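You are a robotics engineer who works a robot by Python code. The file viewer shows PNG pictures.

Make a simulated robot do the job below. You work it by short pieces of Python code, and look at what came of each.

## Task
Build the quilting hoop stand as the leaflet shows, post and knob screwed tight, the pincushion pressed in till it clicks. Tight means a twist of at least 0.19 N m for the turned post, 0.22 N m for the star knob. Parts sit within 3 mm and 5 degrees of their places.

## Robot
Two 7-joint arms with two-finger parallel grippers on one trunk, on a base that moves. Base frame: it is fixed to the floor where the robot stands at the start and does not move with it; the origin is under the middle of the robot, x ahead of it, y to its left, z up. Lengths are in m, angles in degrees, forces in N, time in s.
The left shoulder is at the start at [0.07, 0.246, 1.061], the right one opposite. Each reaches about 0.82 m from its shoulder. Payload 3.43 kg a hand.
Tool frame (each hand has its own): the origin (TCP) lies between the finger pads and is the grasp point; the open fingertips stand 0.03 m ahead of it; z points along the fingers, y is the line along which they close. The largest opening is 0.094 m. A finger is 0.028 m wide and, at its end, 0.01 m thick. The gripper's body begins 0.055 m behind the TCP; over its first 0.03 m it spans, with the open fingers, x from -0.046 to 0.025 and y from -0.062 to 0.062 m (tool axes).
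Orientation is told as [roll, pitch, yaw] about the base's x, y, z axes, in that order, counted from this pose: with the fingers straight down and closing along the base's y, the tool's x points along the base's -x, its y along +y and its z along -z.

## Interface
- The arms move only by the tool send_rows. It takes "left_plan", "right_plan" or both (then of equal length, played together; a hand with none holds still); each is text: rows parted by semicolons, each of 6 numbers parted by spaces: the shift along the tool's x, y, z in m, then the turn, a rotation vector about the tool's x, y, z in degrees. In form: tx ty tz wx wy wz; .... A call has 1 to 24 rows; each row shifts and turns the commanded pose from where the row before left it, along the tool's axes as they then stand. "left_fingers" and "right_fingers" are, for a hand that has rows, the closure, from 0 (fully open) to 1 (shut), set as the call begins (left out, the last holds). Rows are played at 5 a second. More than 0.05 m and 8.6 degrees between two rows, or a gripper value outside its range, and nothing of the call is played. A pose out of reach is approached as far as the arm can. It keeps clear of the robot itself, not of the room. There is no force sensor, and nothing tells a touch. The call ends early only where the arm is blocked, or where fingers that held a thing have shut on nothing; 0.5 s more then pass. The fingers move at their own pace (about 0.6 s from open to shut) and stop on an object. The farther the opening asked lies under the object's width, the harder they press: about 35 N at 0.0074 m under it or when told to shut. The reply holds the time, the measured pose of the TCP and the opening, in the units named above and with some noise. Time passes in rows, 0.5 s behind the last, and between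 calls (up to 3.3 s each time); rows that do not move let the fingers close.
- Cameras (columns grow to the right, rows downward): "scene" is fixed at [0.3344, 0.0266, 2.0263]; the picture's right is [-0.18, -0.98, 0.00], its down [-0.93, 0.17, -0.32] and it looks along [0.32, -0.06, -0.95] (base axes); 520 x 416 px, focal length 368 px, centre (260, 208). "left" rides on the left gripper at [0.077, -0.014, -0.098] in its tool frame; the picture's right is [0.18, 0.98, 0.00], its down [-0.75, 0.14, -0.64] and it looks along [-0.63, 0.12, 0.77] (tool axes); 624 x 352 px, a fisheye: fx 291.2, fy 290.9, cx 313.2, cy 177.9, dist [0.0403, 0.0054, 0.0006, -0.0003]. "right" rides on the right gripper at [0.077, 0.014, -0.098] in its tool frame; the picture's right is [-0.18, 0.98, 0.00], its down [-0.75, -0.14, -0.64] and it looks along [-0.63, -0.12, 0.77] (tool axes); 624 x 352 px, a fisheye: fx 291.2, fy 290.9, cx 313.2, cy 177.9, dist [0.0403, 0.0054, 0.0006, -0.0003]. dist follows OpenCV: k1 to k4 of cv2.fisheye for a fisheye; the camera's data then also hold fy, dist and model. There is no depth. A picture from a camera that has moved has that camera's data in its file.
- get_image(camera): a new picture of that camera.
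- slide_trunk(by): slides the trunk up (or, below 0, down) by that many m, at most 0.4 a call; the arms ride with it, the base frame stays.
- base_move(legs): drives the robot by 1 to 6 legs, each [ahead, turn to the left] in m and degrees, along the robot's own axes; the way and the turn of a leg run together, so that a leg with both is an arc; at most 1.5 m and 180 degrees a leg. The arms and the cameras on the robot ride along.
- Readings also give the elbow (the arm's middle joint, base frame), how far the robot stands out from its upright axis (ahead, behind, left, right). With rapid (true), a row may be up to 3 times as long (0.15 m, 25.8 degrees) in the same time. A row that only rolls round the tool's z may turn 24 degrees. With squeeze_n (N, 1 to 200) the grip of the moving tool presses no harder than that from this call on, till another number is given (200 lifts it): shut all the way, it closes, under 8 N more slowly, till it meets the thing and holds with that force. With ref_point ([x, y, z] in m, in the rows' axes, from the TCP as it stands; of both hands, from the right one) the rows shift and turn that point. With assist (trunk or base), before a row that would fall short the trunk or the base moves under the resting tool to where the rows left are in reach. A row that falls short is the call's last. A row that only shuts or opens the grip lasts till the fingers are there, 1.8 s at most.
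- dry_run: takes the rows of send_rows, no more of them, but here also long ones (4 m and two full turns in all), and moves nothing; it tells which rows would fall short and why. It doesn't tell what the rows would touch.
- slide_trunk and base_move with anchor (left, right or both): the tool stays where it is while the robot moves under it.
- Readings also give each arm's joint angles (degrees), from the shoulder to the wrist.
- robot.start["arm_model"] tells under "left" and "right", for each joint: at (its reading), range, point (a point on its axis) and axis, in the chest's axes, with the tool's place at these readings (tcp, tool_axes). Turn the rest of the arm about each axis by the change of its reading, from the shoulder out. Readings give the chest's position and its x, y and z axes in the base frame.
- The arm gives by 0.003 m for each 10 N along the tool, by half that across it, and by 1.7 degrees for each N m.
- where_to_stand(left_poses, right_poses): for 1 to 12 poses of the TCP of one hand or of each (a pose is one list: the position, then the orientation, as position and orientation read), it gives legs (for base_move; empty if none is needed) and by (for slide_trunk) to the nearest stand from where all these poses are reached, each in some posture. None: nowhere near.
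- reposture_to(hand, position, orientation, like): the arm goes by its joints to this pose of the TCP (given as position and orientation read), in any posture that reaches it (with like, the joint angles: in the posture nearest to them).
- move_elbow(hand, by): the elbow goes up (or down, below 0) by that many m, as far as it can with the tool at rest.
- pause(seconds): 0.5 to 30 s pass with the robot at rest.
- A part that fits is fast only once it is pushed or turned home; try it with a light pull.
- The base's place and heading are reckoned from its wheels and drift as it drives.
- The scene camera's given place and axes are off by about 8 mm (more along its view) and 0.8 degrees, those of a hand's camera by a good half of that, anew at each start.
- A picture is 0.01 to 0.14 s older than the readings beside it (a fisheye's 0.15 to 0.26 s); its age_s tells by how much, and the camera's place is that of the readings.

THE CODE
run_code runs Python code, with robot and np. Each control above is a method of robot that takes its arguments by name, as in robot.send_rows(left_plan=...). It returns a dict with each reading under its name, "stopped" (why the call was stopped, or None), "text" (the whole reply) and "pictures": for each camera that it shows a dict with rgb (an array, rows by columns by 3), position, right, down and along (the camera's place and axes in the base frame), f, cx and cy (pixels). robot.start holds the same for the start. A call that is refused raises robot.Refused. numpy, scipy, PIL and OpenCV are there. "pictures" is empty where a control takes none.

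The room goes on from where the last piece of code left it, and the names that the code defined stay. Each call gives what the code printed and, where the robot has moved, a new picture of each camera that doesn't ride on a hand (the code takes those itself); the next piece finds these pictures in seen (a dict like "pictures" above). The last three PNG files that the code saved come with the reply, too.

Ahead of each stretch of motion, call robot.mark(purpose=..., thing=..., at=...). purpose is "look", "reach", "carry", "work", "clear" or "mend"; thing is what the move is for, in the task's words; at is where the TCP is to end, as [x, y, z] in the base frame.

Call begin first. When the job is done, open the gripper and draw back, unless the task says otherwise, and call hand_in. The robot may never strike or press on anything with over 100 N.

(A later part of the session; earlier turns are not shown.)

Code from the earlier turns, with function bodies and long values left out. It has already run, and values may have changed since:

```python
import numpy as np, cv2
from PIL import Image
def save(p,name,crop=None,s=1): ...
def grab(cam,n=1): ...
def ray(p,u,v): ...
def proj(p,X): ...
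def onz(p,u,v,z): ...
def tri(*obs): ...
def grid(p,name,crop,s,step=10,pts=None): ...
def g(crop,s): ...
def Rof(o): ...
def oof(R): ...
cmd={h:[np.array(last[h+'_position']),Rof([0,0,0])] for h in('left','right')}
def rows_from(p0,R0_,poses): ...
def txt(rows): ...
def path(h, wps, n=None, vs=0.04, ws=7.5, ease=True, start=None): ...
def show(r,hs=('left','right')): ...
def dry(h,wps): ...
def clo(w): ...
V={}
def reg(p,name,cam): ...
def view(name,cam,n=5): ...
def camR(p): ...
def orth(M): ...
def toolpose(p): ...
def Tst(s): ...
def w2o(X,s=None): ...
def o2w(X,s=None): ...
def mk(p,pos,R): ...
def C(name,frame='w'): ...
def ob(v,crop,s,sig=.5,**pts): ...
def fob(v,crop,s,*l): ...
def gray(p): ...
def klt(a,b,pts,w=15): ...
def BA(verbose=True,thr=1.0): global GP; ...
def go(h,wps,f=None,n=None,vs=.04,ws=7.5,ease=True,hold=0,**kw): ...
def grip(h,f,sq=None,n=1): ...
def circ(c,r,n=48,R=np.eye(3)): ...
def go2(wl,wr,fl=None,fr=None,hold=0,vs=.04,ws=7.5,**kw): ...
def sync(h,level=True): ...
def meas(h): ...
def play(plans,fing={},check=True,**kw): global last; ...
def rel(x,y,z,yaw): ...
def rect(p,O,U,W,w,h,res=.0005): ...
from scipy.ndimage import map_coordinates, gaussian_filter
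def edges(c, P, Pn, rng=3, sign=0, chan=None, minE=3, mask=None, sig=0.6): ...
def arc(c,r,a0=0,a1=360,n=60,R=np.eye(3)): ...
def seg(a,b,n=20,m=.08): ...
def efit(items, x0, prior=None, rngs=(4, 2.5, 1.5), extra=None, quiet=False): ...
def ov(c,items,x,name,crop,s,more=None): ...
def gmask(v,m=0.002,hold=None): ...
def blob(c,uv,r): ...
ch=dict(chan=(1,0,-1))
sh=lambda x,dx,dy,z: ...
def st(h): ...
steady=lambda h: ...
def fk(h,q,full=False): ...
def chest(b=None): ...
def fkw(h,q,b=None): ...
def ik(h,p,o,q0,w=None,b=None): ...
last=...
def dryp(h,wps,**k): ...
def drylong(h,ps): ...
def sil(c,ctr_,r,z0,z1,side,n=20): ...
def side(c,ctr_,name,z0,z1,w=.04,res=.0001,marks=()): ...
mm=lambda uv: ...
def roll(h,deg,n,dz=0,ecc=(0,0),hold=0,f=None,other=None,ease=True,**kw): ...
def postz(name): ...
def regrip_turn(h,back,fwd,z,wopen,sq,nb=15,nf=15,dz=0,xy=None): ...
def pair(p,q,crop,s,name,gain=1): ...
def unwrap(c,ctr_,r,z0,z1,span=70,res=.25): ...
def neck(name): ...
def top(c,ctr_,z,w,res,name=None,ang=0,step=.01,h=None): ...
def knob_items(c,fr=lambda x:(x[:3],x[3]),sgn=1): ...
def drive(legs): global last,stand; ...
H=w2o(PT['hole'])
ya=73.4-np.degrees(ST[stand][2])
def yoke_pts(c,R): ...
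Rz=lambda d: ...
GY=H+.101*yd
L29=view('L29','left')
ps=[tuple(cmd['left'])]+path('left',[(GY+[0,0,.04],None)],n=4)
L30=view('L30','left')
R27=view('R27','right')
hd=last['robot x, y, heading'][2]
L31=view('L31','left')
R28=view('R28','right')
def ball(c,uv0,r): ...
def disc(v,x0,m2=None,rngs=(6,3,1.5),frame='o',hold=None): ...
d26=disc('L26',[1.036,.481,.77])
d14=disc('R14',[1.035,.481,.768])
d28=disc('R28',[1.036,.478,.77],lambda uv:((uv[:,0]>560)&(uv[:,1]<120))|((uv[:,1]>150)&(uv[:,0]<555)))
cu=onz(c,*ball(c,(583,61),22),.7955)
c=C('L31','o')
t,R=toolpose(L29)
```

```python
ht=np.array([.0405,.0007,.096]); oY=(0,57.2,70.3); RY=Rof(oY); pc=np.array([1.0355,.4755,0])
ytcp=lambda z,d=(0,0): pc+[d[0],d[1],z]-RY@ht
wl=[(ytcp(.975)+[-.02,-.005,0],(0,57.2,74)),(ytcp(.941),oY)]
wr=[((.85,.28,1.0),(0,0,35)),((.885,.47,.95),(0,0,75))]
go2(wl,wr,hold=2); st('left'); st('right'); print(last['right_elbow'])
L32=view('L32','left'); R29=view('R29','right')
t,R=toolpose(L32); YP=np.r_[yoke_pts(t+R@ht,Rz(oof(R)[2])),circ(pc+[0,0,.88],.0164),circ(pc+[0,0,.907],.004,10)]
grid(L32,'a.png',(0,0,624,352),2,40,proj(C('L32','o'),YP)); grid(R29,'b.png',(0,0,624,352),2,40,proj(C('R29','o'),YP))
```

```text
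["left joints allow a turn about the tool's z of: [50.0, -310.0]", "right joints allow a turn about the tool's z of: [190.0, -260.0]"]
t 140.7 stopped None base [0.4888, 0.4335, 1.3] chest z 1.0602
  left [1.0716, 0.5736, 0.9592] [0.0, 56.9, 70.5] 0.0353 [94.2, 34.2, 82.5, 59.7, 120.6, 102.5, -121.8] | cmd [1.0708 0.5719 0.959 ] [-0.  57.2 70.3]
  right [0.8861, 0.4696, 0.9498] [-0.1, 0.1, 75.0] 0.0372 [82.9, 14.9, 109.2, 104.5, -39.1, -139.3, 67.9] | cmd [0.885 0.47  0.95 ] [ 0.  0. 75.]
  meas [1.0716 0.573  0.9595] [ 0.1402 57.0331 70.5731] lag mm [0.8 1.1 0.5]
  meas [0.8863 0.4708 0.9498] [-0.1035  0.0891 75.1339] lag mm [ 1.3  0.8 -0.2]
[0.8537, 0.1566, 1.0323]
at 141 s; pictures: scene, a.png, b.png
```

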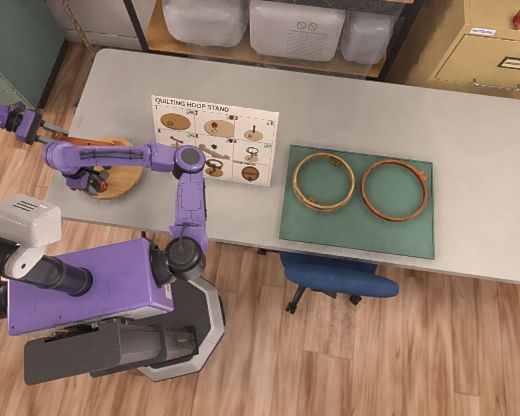

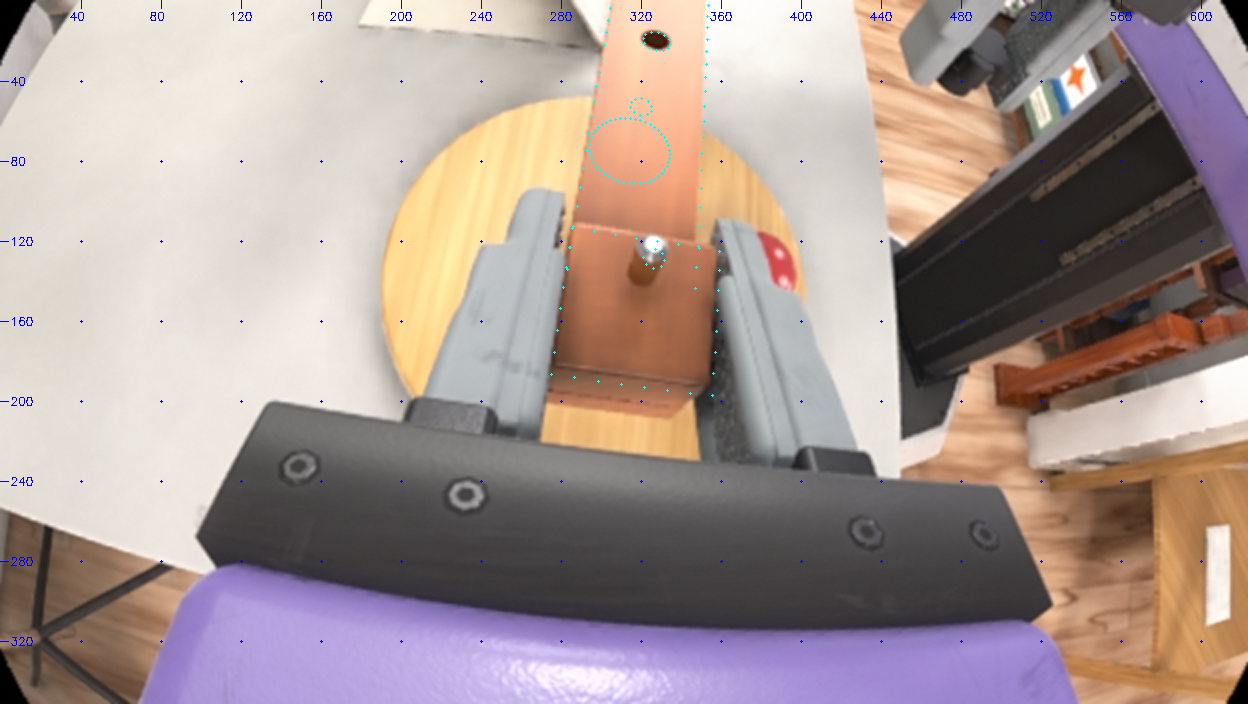

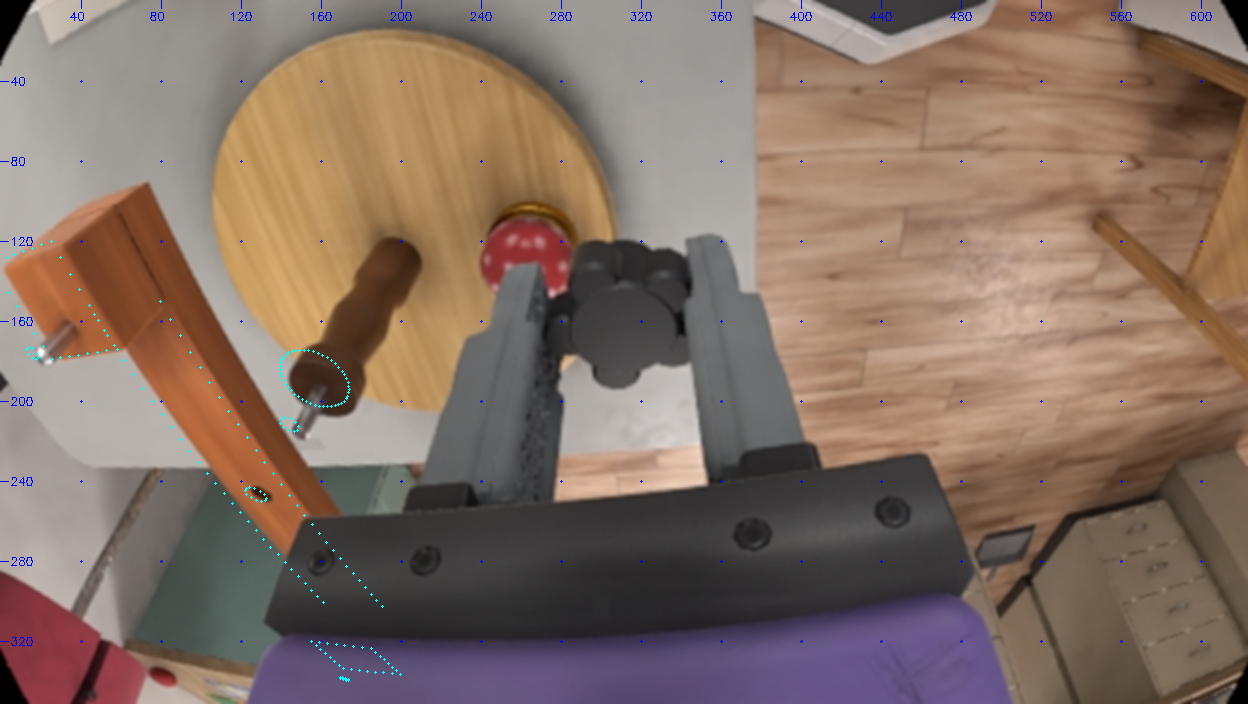

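```python
a=C('L32','o'); b=C('R29','o')
u2=side(b,pc,'a.png',.86,.96); print(u2)
d32=disc('L32',[1.036,.478,.771],lambda uv:~((uv[:,0]>290)&(uv[:,0]<357))&~((uv[:,0]>380)&(uv[:,1]>112)),hold=(-.02,.03,-.018,.018,-.02,.05))
im=gaussian_filter(a['rgb'][...,0].astype(float),.5)[8:32,315:341]; w=np.clip(np.median(im)-25-im,0,None); vv,uu=np.mgrid[8:32,315:341]; huv=((w*uu).sum()/w.sum(),(w*vv).sum()/w.sum()); print(huv)
hL=onz(a,*huv,.941); print(hL)
dd=pc-a['position']; dd[2]=0; dd/=np.linalg.norm(dd); u1=np.array([dd[1],-dd[0],0]); print(u1,'disc',(d32-pc)@u1*1e3,'hole',(hL-pc)@u1*1e3)
it=[(b,lambda x:arc(x[:3],.125,-75,5),dict(minE=8,**ch)),(b,lambda x:arc(x[:3],.125,30,50),dict(minE=8,**ch)),(b,lambda x:arc(x[:3]-[0,0,x[3]],.125,140,260),dict(minE=8,**ch))]
d29=efit(it,[1.034,.481,.77,.019],[1,1,1,.002],rngs=(6,3,1.5)); print((d29[:3]-pc)@u2)
```

```text
[ 0.3986 -0.9171  0.    ]
fit [1.0359 0.4769 0.7704] rms [(82, 0.24)]
(np.float64(327.35741902376844), np.float64(19.642015169966776))
[1.0368 0.4758 0.941 ]
[-0.903   0.4296  0.    ] disc 0.21878621191158756 hole -1.010266351339541
fit [1.0343 0.4811 0.7695 0.0143] rms [(60, 0.18), (40, 0.07), (53, 0.5)]
-0.005614099388560239
at 141 s; pictures: a.png
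```

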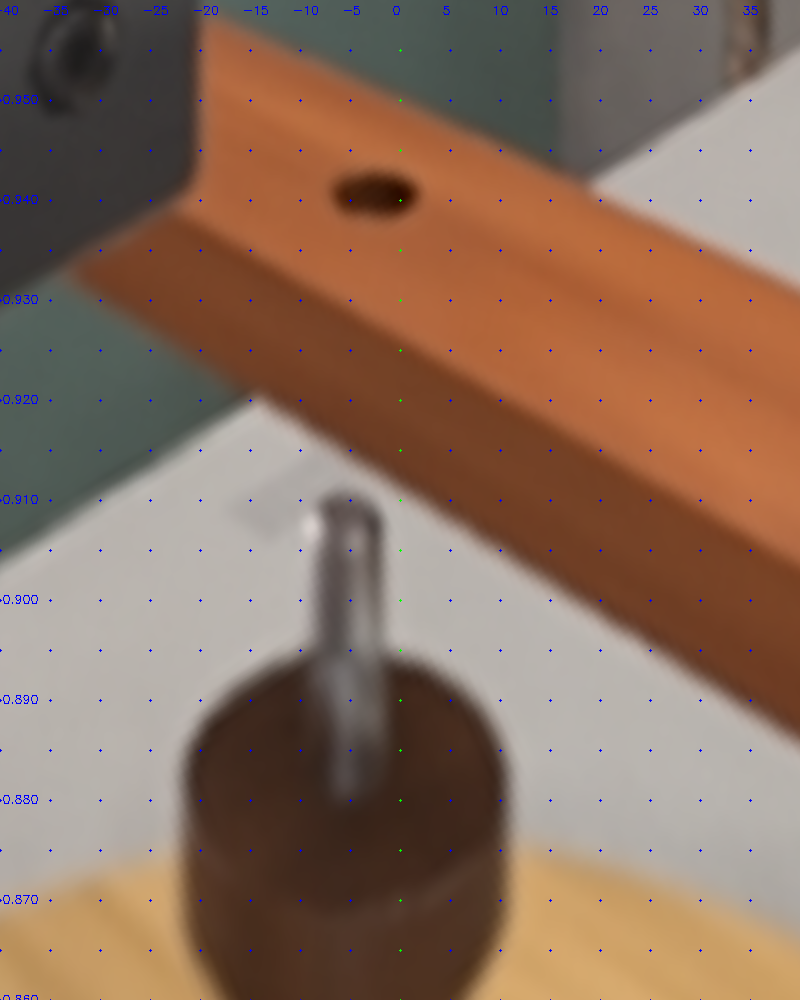

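```python
go('left',[(ytcp(.927,(.0002,.0032)),None)],n=3,hold=2); st('left')
L33=view('L33','left'); R30=view('R30','right'); a=C('L33','o'); b=C('R30','o')
side(b,pc,'a.png',.86,.96)
d33=disc('L33',d32,lambda uv:~((uv[:,0]>290)&(uv[:,0]<357))&~((uv[:,0]>380)&(uv[:,1]>105)),hold=(-.02,.03,-.018,.018,-.02,.05))
hL=onz(a,*huv,.927); print('disc',(d33-pc)@u1*1e3,'hole',(hL-pc)@u1*1e3)
```

```text
["left joints allow a turn about the tool's z of: [50.0, -310.0]"]
t 141.7 stopped None base [0.4888, 0.4335, 1.3] chest z 1.0602
  left [1.0707, 0.5769, 0.9456] [0.1, 56.9, 70.5] 0.0353 [92.9, 34.4, 82.3, 59.5, 120.6, 102.0, -123.0] | cmd [1.071  0.5751 0.945 ] [-0.  57.2 70.3]
  meas [1.0707 0.5757 0.9462] [ 0.1101 56.9151 70.6223] lag mm [-0.2  0.6  1.2]
fit [1.0355 0.4763 0.7703] rms [(95, 0.26)]
disc 0.34659146640594896 hole 0.7654200411093202
at 142 s; pictures: scene, a.png
```

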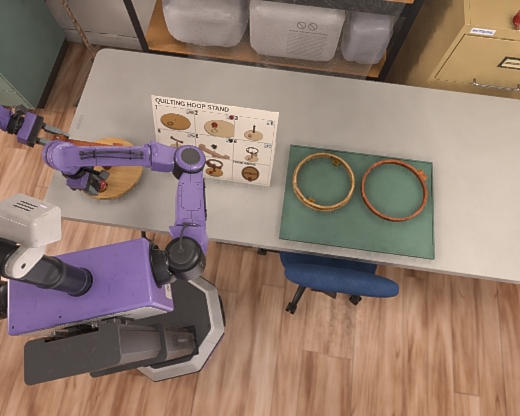

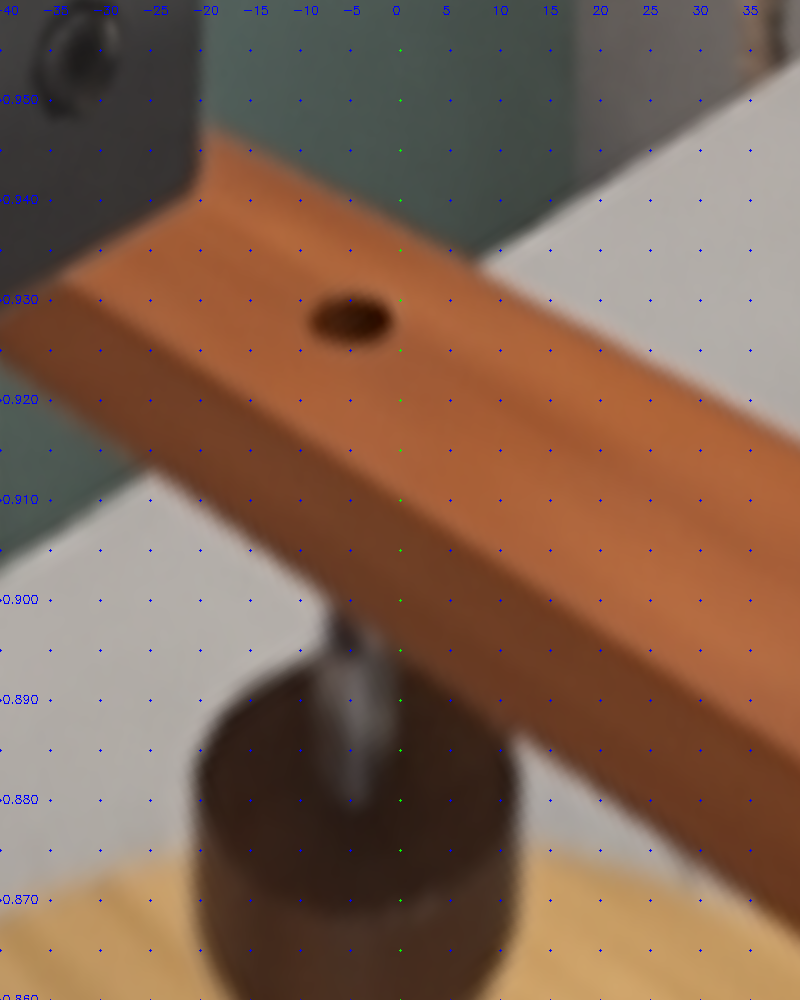

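```python
dY=(.0004,.0028)
go('left',[(ytcp(.917,dY),None)],n=3,ease=False); st('left')
L34=view('L34','left'); q=np.array([huv,[326,122]]); dq=klt(L33,L34,q,21)-q; print(dq)
if np.abs(dq).max()<1.2:
    go('left',[(ytcp(.8975,dY),None)],n=5,hold=2); st('left')
    L35=view('L35','left'); grid(L35,'b.png',(180,0,460,260),4,20)
R31=view('R31','right'); b=C('R31','o'); side(b,pc,'a.png',.84,.94)
```

```text
["left joints allow a turn about the tool's z of: [50.0, -310.0]"]
t 142.9 stopped None base [0.4888, 0.4335, 1.3] chest z 1.0602
  left [1.0698, 0.5769, 0.9357] [0.1, 56.9, 70.5] 0.0353 [91.9, 34.2, 82.2, 59.2, 120.6, 101.6, -123.7] | cmd [1.0712 0.5747 0.935 ] [-0.  57.2 70.3]
  meas [1.0711 0.5743 0.9362] [ 0.0602 57.0155 70.3777] lag mm [-0.1 -0.4  1.2]
[[-0.0211  0.0278]
 [-0.0193 -0.085 ]]
["left joints allow a turn about the tool's z of: [50.0, -310.0]"]
t 144.4 stopped None base [0.4888, 0.4335, 1.3] chest z 1.0602
  left [1.0711, 0.5768, 0.9154] [0.0, 56.9, 70.4] 0.0354 [90.0, 33.9, 81.9, 58.7, 120.6, 100.3, -124.8] | cmd [1.0712 0.5747 0.9155] [-0.  57.2 70.3]
  meas [1.0708 0.5748 0.9153] [-0.0521 56.9793 70.3196] lag mm [-0.4  0.1 -0.1]
at 144 s; pictures: scene, b.png, a.png
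```

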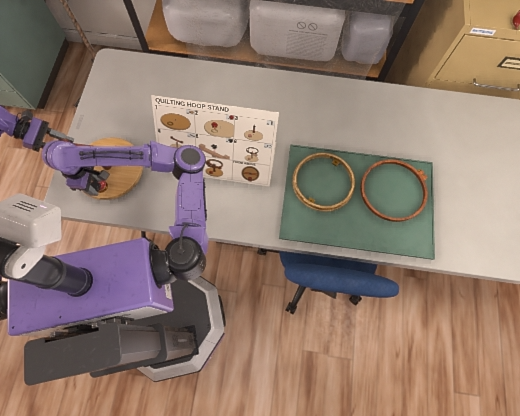

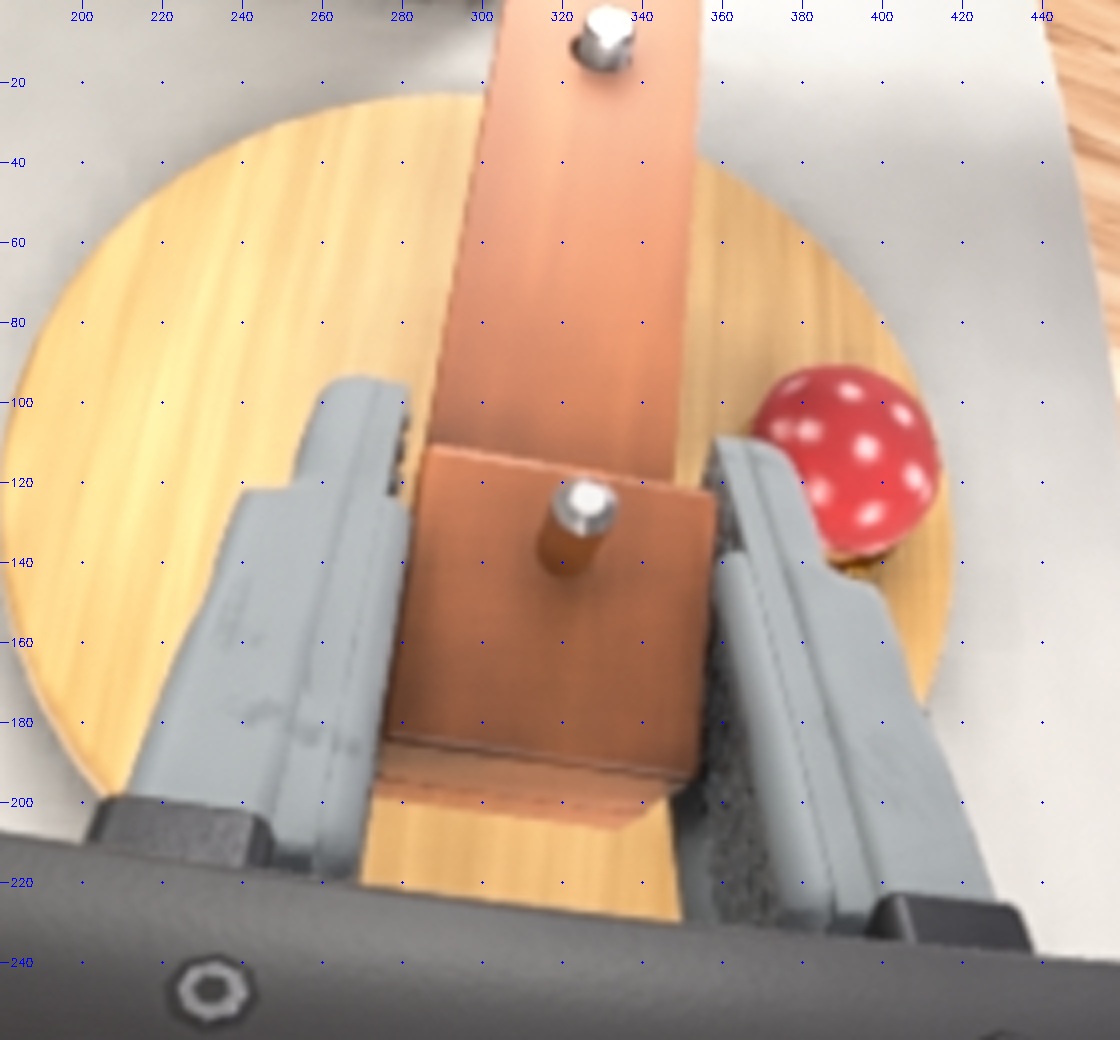

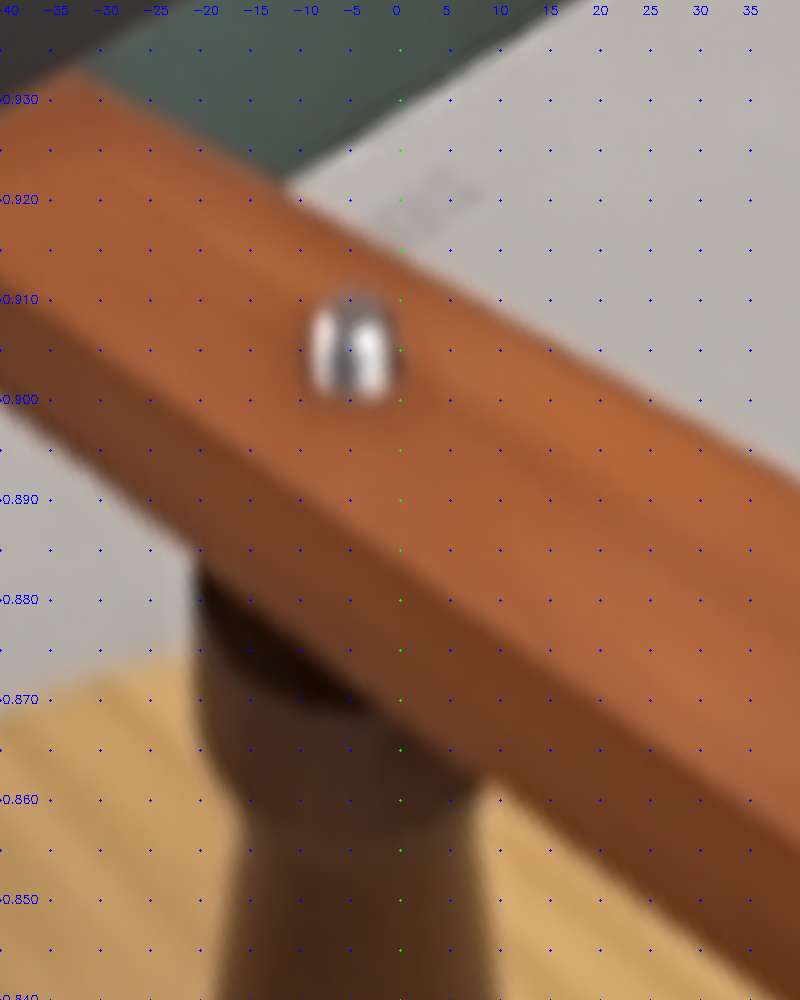

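```python
play({'left':[tuple(cmd['left'])]*3},{'left':clo(.042)}); st('left')
L36=view('L36','left'); grid(L36,'b.png',(180,0,460,260),4,20)
R32=view('R32','right'); b=C('R32','o'); side(b,pc,'a.png',.84,.94)
grid(R32,'c.png',(0,60,260,280),4,20,proj(b,yoke_pts(np.array([1.0345,.4803,.897]),Rz(70.3))))
```

```text
["left joints allow a turn about the tool's z of: [50.0, -310.0]"]
t 145.4 stopped None base [0.4888, 0.4335, 1.3] chest z 1.0602
  left [1.0707, 0.5768, 0.9134] [0.1, 56.9, 70.4] 0.0414 [90.0, 33.9, 81.9, 58.6, 120.6, 100.3, -124.8] | cmd [1.0712 0.5747 0.9155] [-0.  57.2 70.3]
  meas [1.0714 0.5753 0.9145] [ 0.1792 56.9282 70.5002] lag mm [ 0.3  0.6 -0.9]
at 146 s; pictures: scene, b.png, a.png, c.png
```

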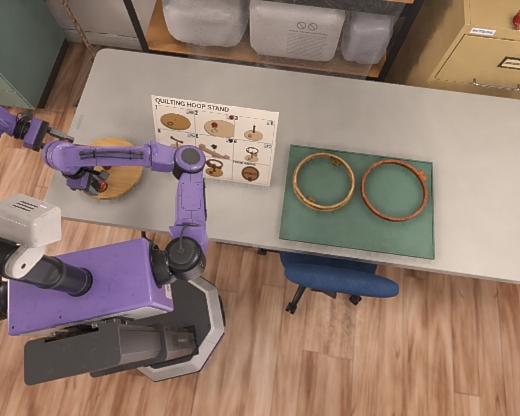

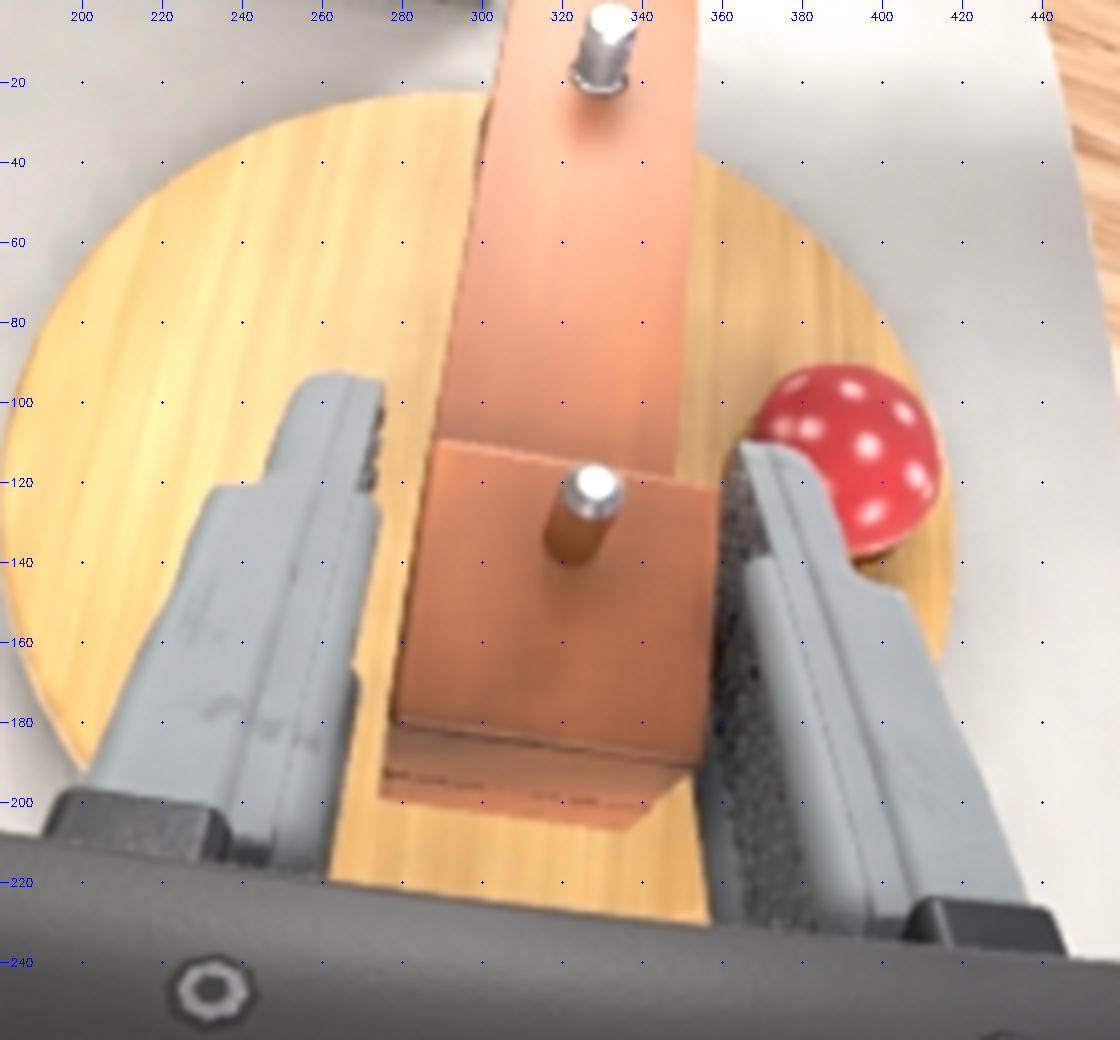

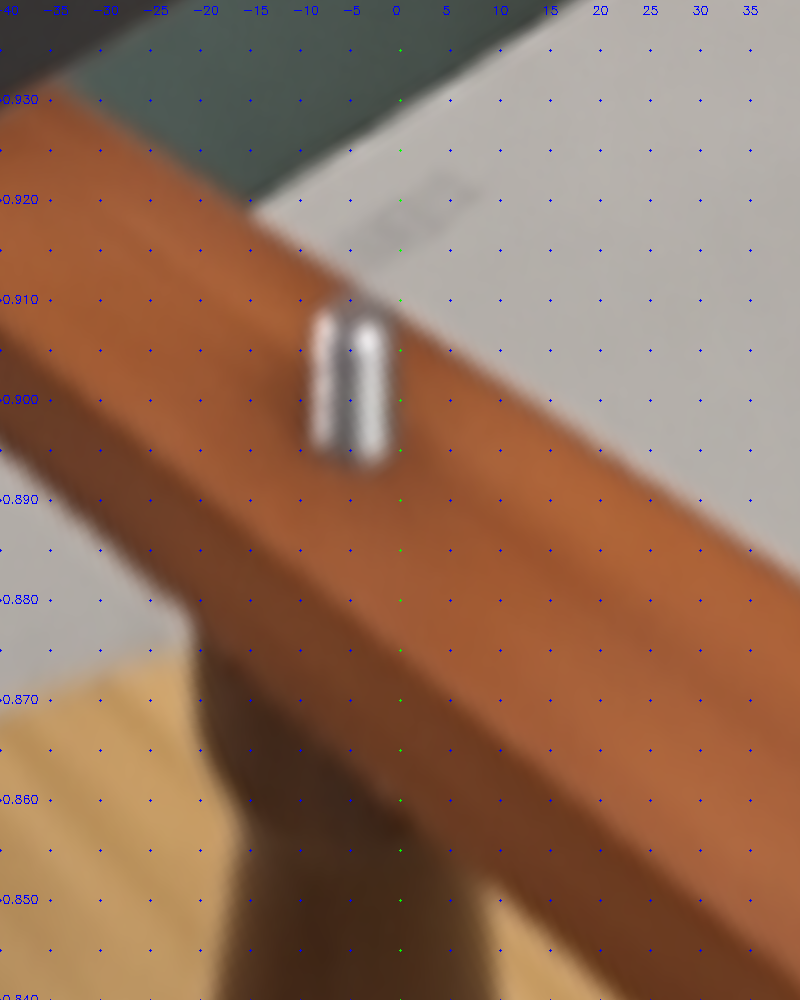

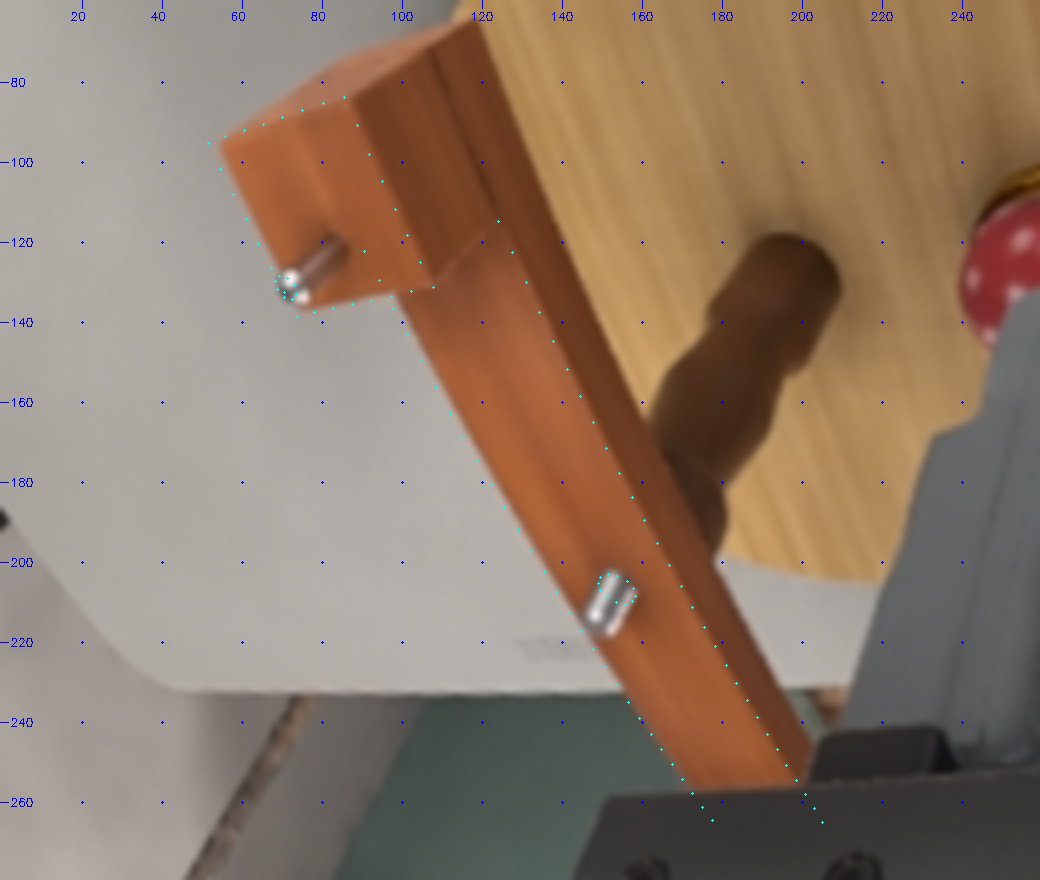

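```python
a=C('L36','o'); d36=disc('L36',d33,lambda uv:~((uv[:,0]>290)&(uv[:,0]<357))&~((uv[:,0]>380)&(uv[:,1]>85)),hold=(-.02,.03,-.018,.018,-.02,.05))
cu=onz(a,391.3,114.7,d36[2]+.0265); print('cushion bearing',np.degrees(np.arctan2(*(d36-cu)[1::-1])))
f=g((180,0),4); p1=onz(a,*f(601,82),.897); p2=onz(a,*f(597,483),.931); print('yoke',np.degrees(np.arctan2(*(p2-p1)[1::-1])),p1,p2)
pk=np.array([1.0345,.4797,0]); kt=np.array([.0005,.0017,0])
robot.mark(purpose='carry',thing='star knob',at=[1.0345,.48,.942])
ktcp=lambda z,yw,d=(0,0): (pk+[d[0],d[1],z]-Rof((0,0,yw))@kt,(0,0,yw))
pr=path('right',[((.96,.475,.985),(0,0,105)),ktcp(.985,135)]); 
full=pr+path('right',[ktcp(.96,219)],n=5,ease=False,start=pr[-1])+[(ktcp(.94,219-36*k)[0],Rof((0,0,219-36*k))) for k in range(9)]
drylong('right',full)
pr+=pr[-1:]*2
play({'right':pr,'left':[tuple(cmd['left'])]*len(pr)},{'left':1},squeeze_n=20); st('right')
R33=view('R33','right'); b=C('R33','o')
grid(R33,'a.png',(100,0,520,260),3,20,proj(b,yoke_pts(pk+[0,0,.897],Rz(70.3))))
```

```text
fit [1.0357 0.4764 0.7695] rms [(101, 0.26)]
cushion bearing -20.72891367530236
yoke 69.97754063025725 [1.0355 0.4799 0.897 ] [1.0665 0.565  0.931 ]
every row is in reach
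["left joints allow a turn about the tool's z of: [50.0, -310.0]", "right joints allow a turn about the tool's z of: [240.0, -160.0]"]
t 148.1 stopped None base [0.4888, 0.4335, 1.3] chest z 1.0614
  right [1.0349, 0.4813, 0.9838] [0.0, 0.2, 135.0] 0.0372 [89.7, 2.2, 110.9, 63.7, -46.5, -139.6, -20.3] | cmd [1.0353 0.4813 0.985 ] [  0.   0. 135.]
  left [1.0711, 0.5772, 0.9132] [0.1, 57.0, 70.5] 0.0357 [90.0, 33.7, 81.3, 58.4, 121.3, 100.1, -125.2] | cmd [1.0712 0.5747 0.9155] [-0.  57.2 70.3]
  meas [1.035  0.4811 0.9823] [  0.1511   0.3745 135.0821] lag mm [-0.3 -0.1 -2.7]
at 148 s; pictures: scene, a.png
```

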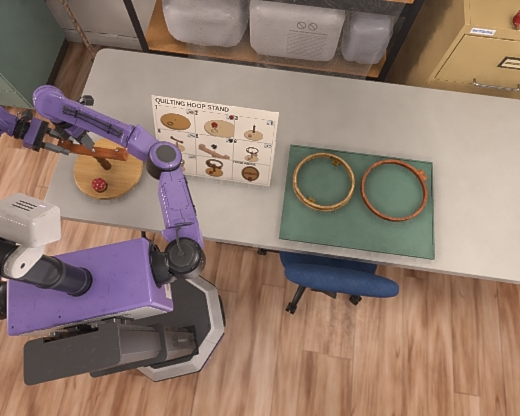

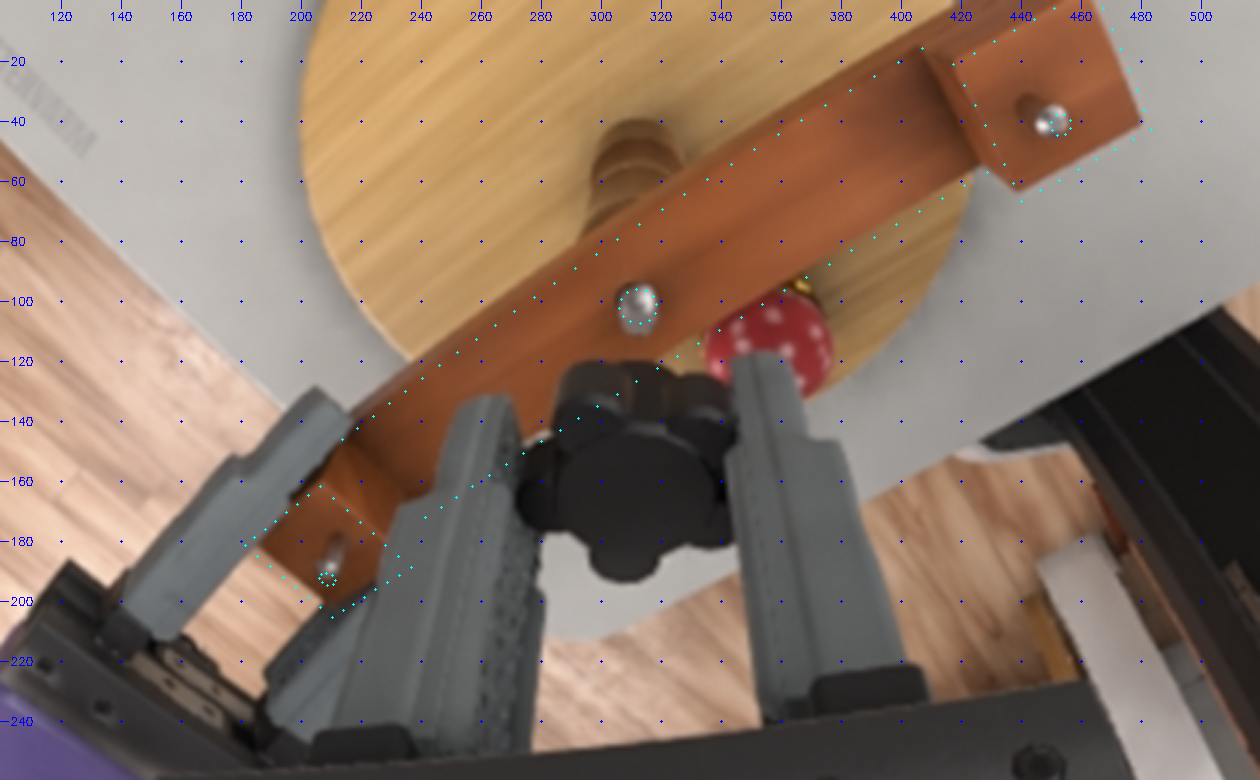

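```python
go('right',[ktcp(.974,219)],ws=8.3,hold=2); st('right')
R34=view('R34','right'); b=C('R34','o')
grid(R34,'a.png',(100,0,520,260),3,20,proj(b,yoke_pts(pk+[0,0,.897],Rz(70.3))))
ims=[]
for v in('R33','R34'):
    t,R=toolpose(V[v]); c=C(v,'o'); yw=oof(R)[2]
    ims.append(np.hstack([np.clip(top(c,t+R@[0,0,t[2]-z],z,.022,.0001,ang=yw,step=.005)*1.5,0,255).astype(np.uint8) for z in(t[2]-.0145,.908,.8965)]))
Image.fromarray(np.vstack(ims)).save('b.png')
```

```text
["right joints allow a turn about the tool's z of: [330.0, -80.0]"]
t 150.9 stopped None base [0.4888, 0.4335, 1.3] chest z 1.06
  right [1.0324, 0.4811, 0.9725] [0.0, -0.2, -141.3] 0.0372 [87.7, 2.6, 112.2, 65.2, -47.7, -140.3, -103.0] | cmd [1.033  0.4807 0.974 ] [   0.    0. -141.]
  meas [1.0341 0.4801 0.9717] [   0.1075   -0.1732 -141.165 ] lag mm [ 1.1 -0.6 -2.3]
at 151 s; pictures: scene, a.png, b.png
```

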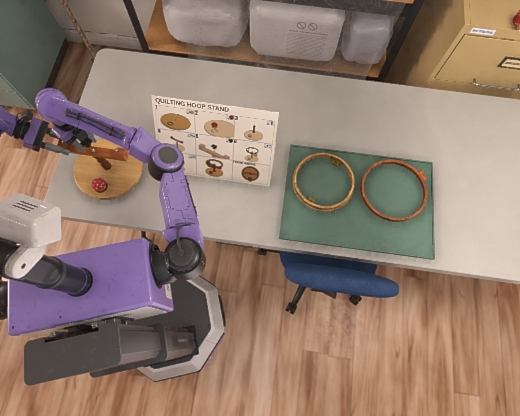

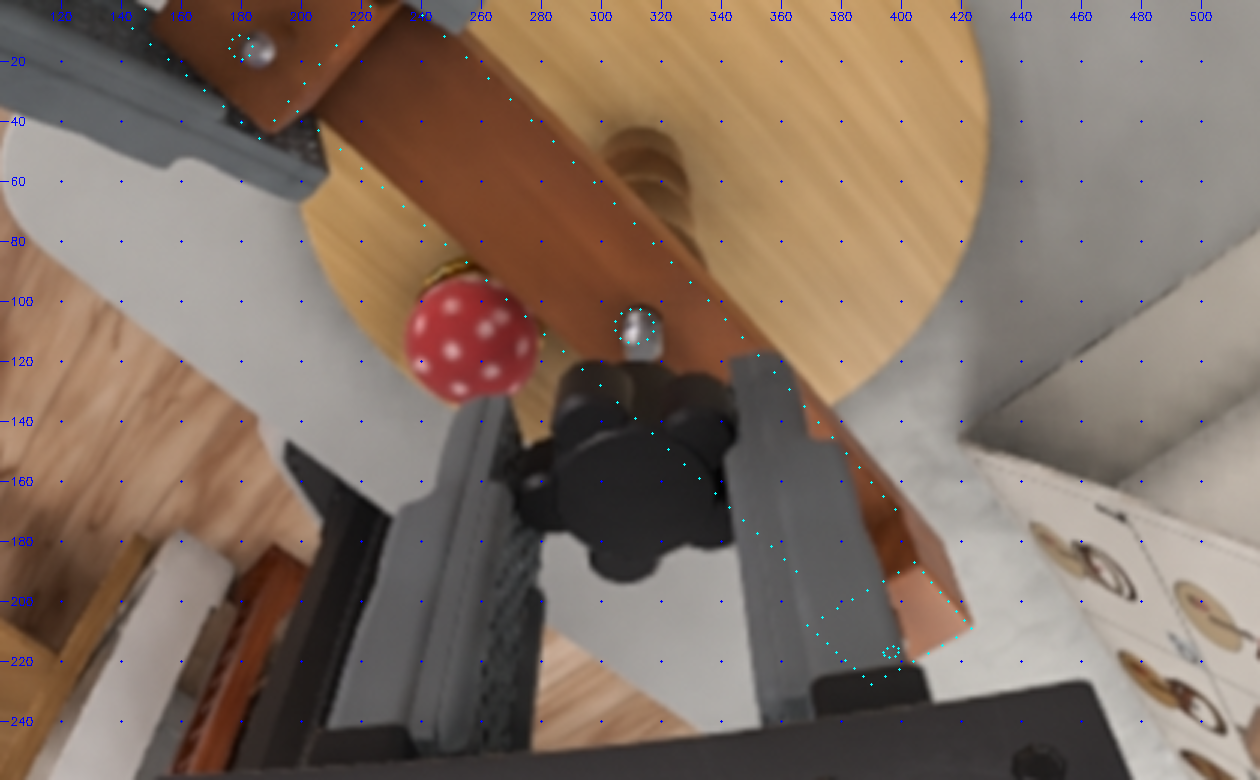

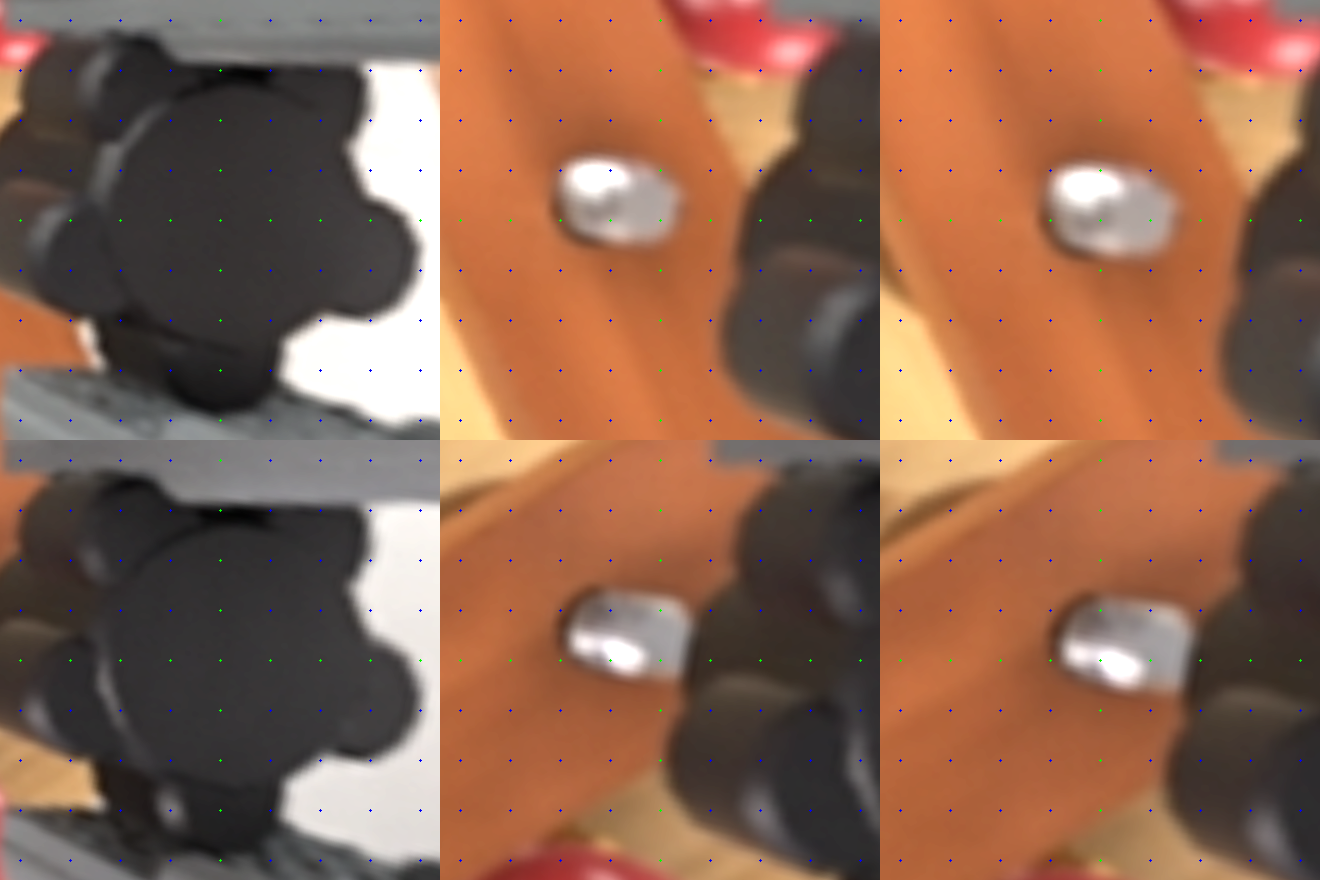

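```python
dK=(.0006,-.0003)
go('right',[ktcp(.9505,219,dK)],n=4,hold=2); st('right')
R35=view('R35','right'); L37=view('L37','left'); a=C('L37','o'); b=C('R35','o')
side(a,pk,'a.png',.885,.935)
grid(R35,'b.png',(100,0,520,260),3,20,proj(b,yoke_pts(pk+[0,0,.8955],Rz(70.3))))
def yoke_items(c,m):
    it=[]
    def mkf(A,B):
        def fn(x):
            R=Rz(x[3]*1000); f=lambda P:R@np.array([P[0],P[1]*x[4],P[2]])+x[:3]; return seg(f(A),f(B),25)
        return fn
    for s in(-1,1):
        for y in(-1,1): it.append((c,mkf([0,y,0],[s*.08,y,0]),dict(mask=m)))
    return it
for v in('R33','R34','R35'):
    dv=disc(v,[1.0345,.48,.768],hold=(-.02,.02,-.018,.018,0.01,.04),rngs=(4,2,1.2)); t,R=toolpose(V[v]); print(v,'disc in tool',R.T@(dv-t),'vertical',Rof((0,0,oof(R)[2])).T@(dv-t-R@[0,0,.04]))
```

```text
["right joints allow a turn about the tool's z of: [330.0, -80.0]"]
t 152.2 stopped None base [0.4888, 0.4335, 1.3] chest z 1.06
  right [1.0328, 0.479, 0.9488] [0.1, -0.1, -140.9] 0.0372 [84.9, 3.2, 112.0, 66.6, -51.5, -137.9, -105.2] | cmd [1.0336 0.4804 0.9505] [   0.    0. -141.]
  meas [1.0343 0.4784 0.9495] [   0.2607   -0.1301 -140.7322] lag mm [ 0.7 -2.  -1. ]
fit [1.0351 0.479  0.7676] rms [(79, 0.15)]
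R33 disc in tool [0.0001 0.0009 0.2147] vertical [0.0013 0.0014 0.1747]
fit [1.0345 0.4777 0.7685] rms [(78, 0.11)]
R34 disc in tool [-0.0006  0.0017  0.2032] vertical [-0.0011  0.002   0.1632]
fit [1.0344 0.4756 0.7675] rms [(80, 0.11)]
R35 disc in tool [-0.0013  0.0014  0.1821] vertical [-0.0016  0.002   0.1421]
at 152 s; pictures: scene, a.png, b.png
```

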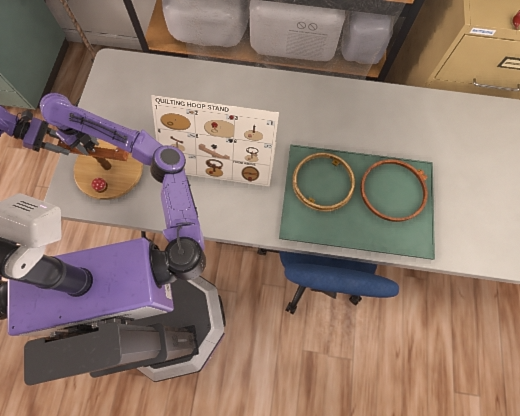

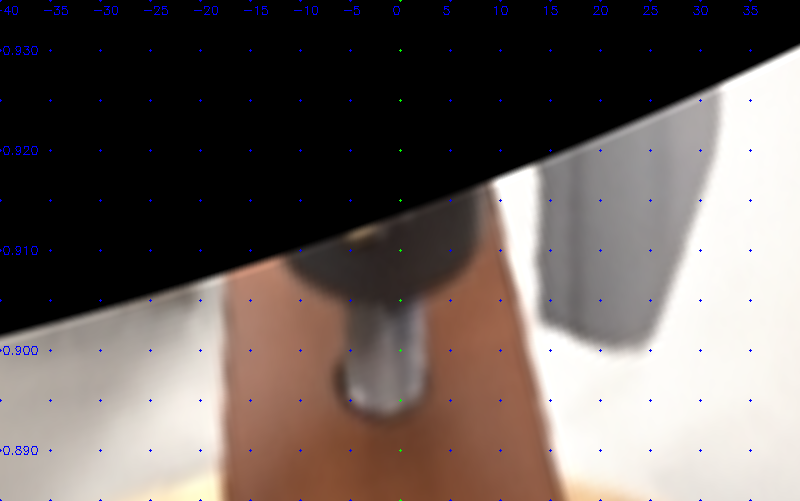

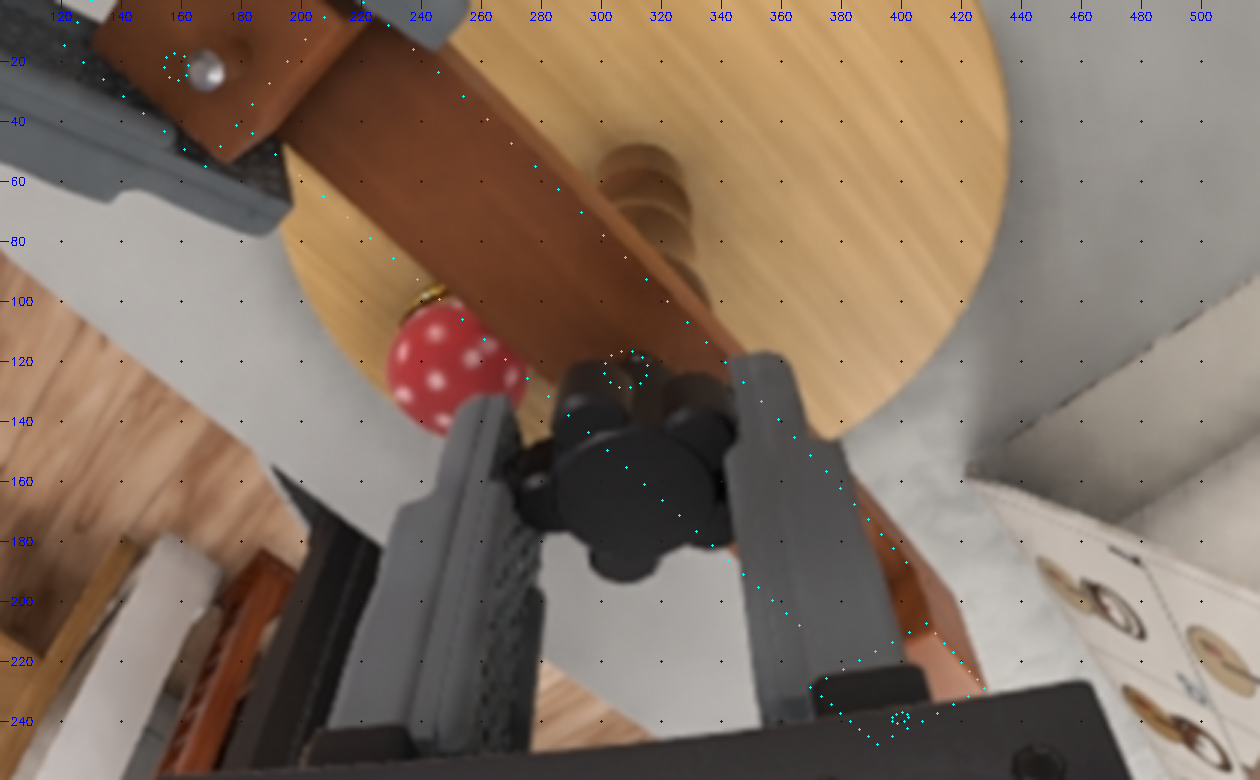

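```python
dK=(-.0001,-.0007)
go('right',[ktcp(.9485,219,dK),ktcp(.9395,219,dK)],n=4,ease=False,hold=2); st('right')
def kn(tag):
    l=view('Lk'+tag,'left'); r=view('Rk'+tag,'right')
    dv=disc('Rk'+tag,[1.0345,.478,.768],hold=(-.02,.02,-.018,.018,0.01,.04),rngs=(5,2,1.2)); t,R=toolpose(r); print('disc in tool',R.T@(dv-t))
    side(C('Lk'+tag,'o'),pk,'a.png',.88,.93); grid(r,'b.png',(100,0,520,260),3,20)
kn('0')
```

```text
["right joints allow a turn about the tool's z of: [330.0, -80.0]"]
t 153.5 stopped None base [0.4888, 0.4335, 1.3] chest z 1.0595
  right [1.0325, 0.4799, 0.9433] [0.4, -0.1, -140.9] 0.0372 [84.0, 3.5, 111.7, 67.3, -52.8, -136.9, -105.6] | cmd [1.0329 0.48   0.9395] [   0.    0. -141.]
  meas [1.0336 0.4782 0.9436] [   0.2522   -0.0175 -140.7604] lag mm [ 0.6 -1.8  4.1]
fit [1.0347 0.4765 0.7688] rms [(80, 0.17)]
disc in tool [-0.0001  0.0012  0.1748]
at 154 s; pictures: scene, a.png, b.png
```

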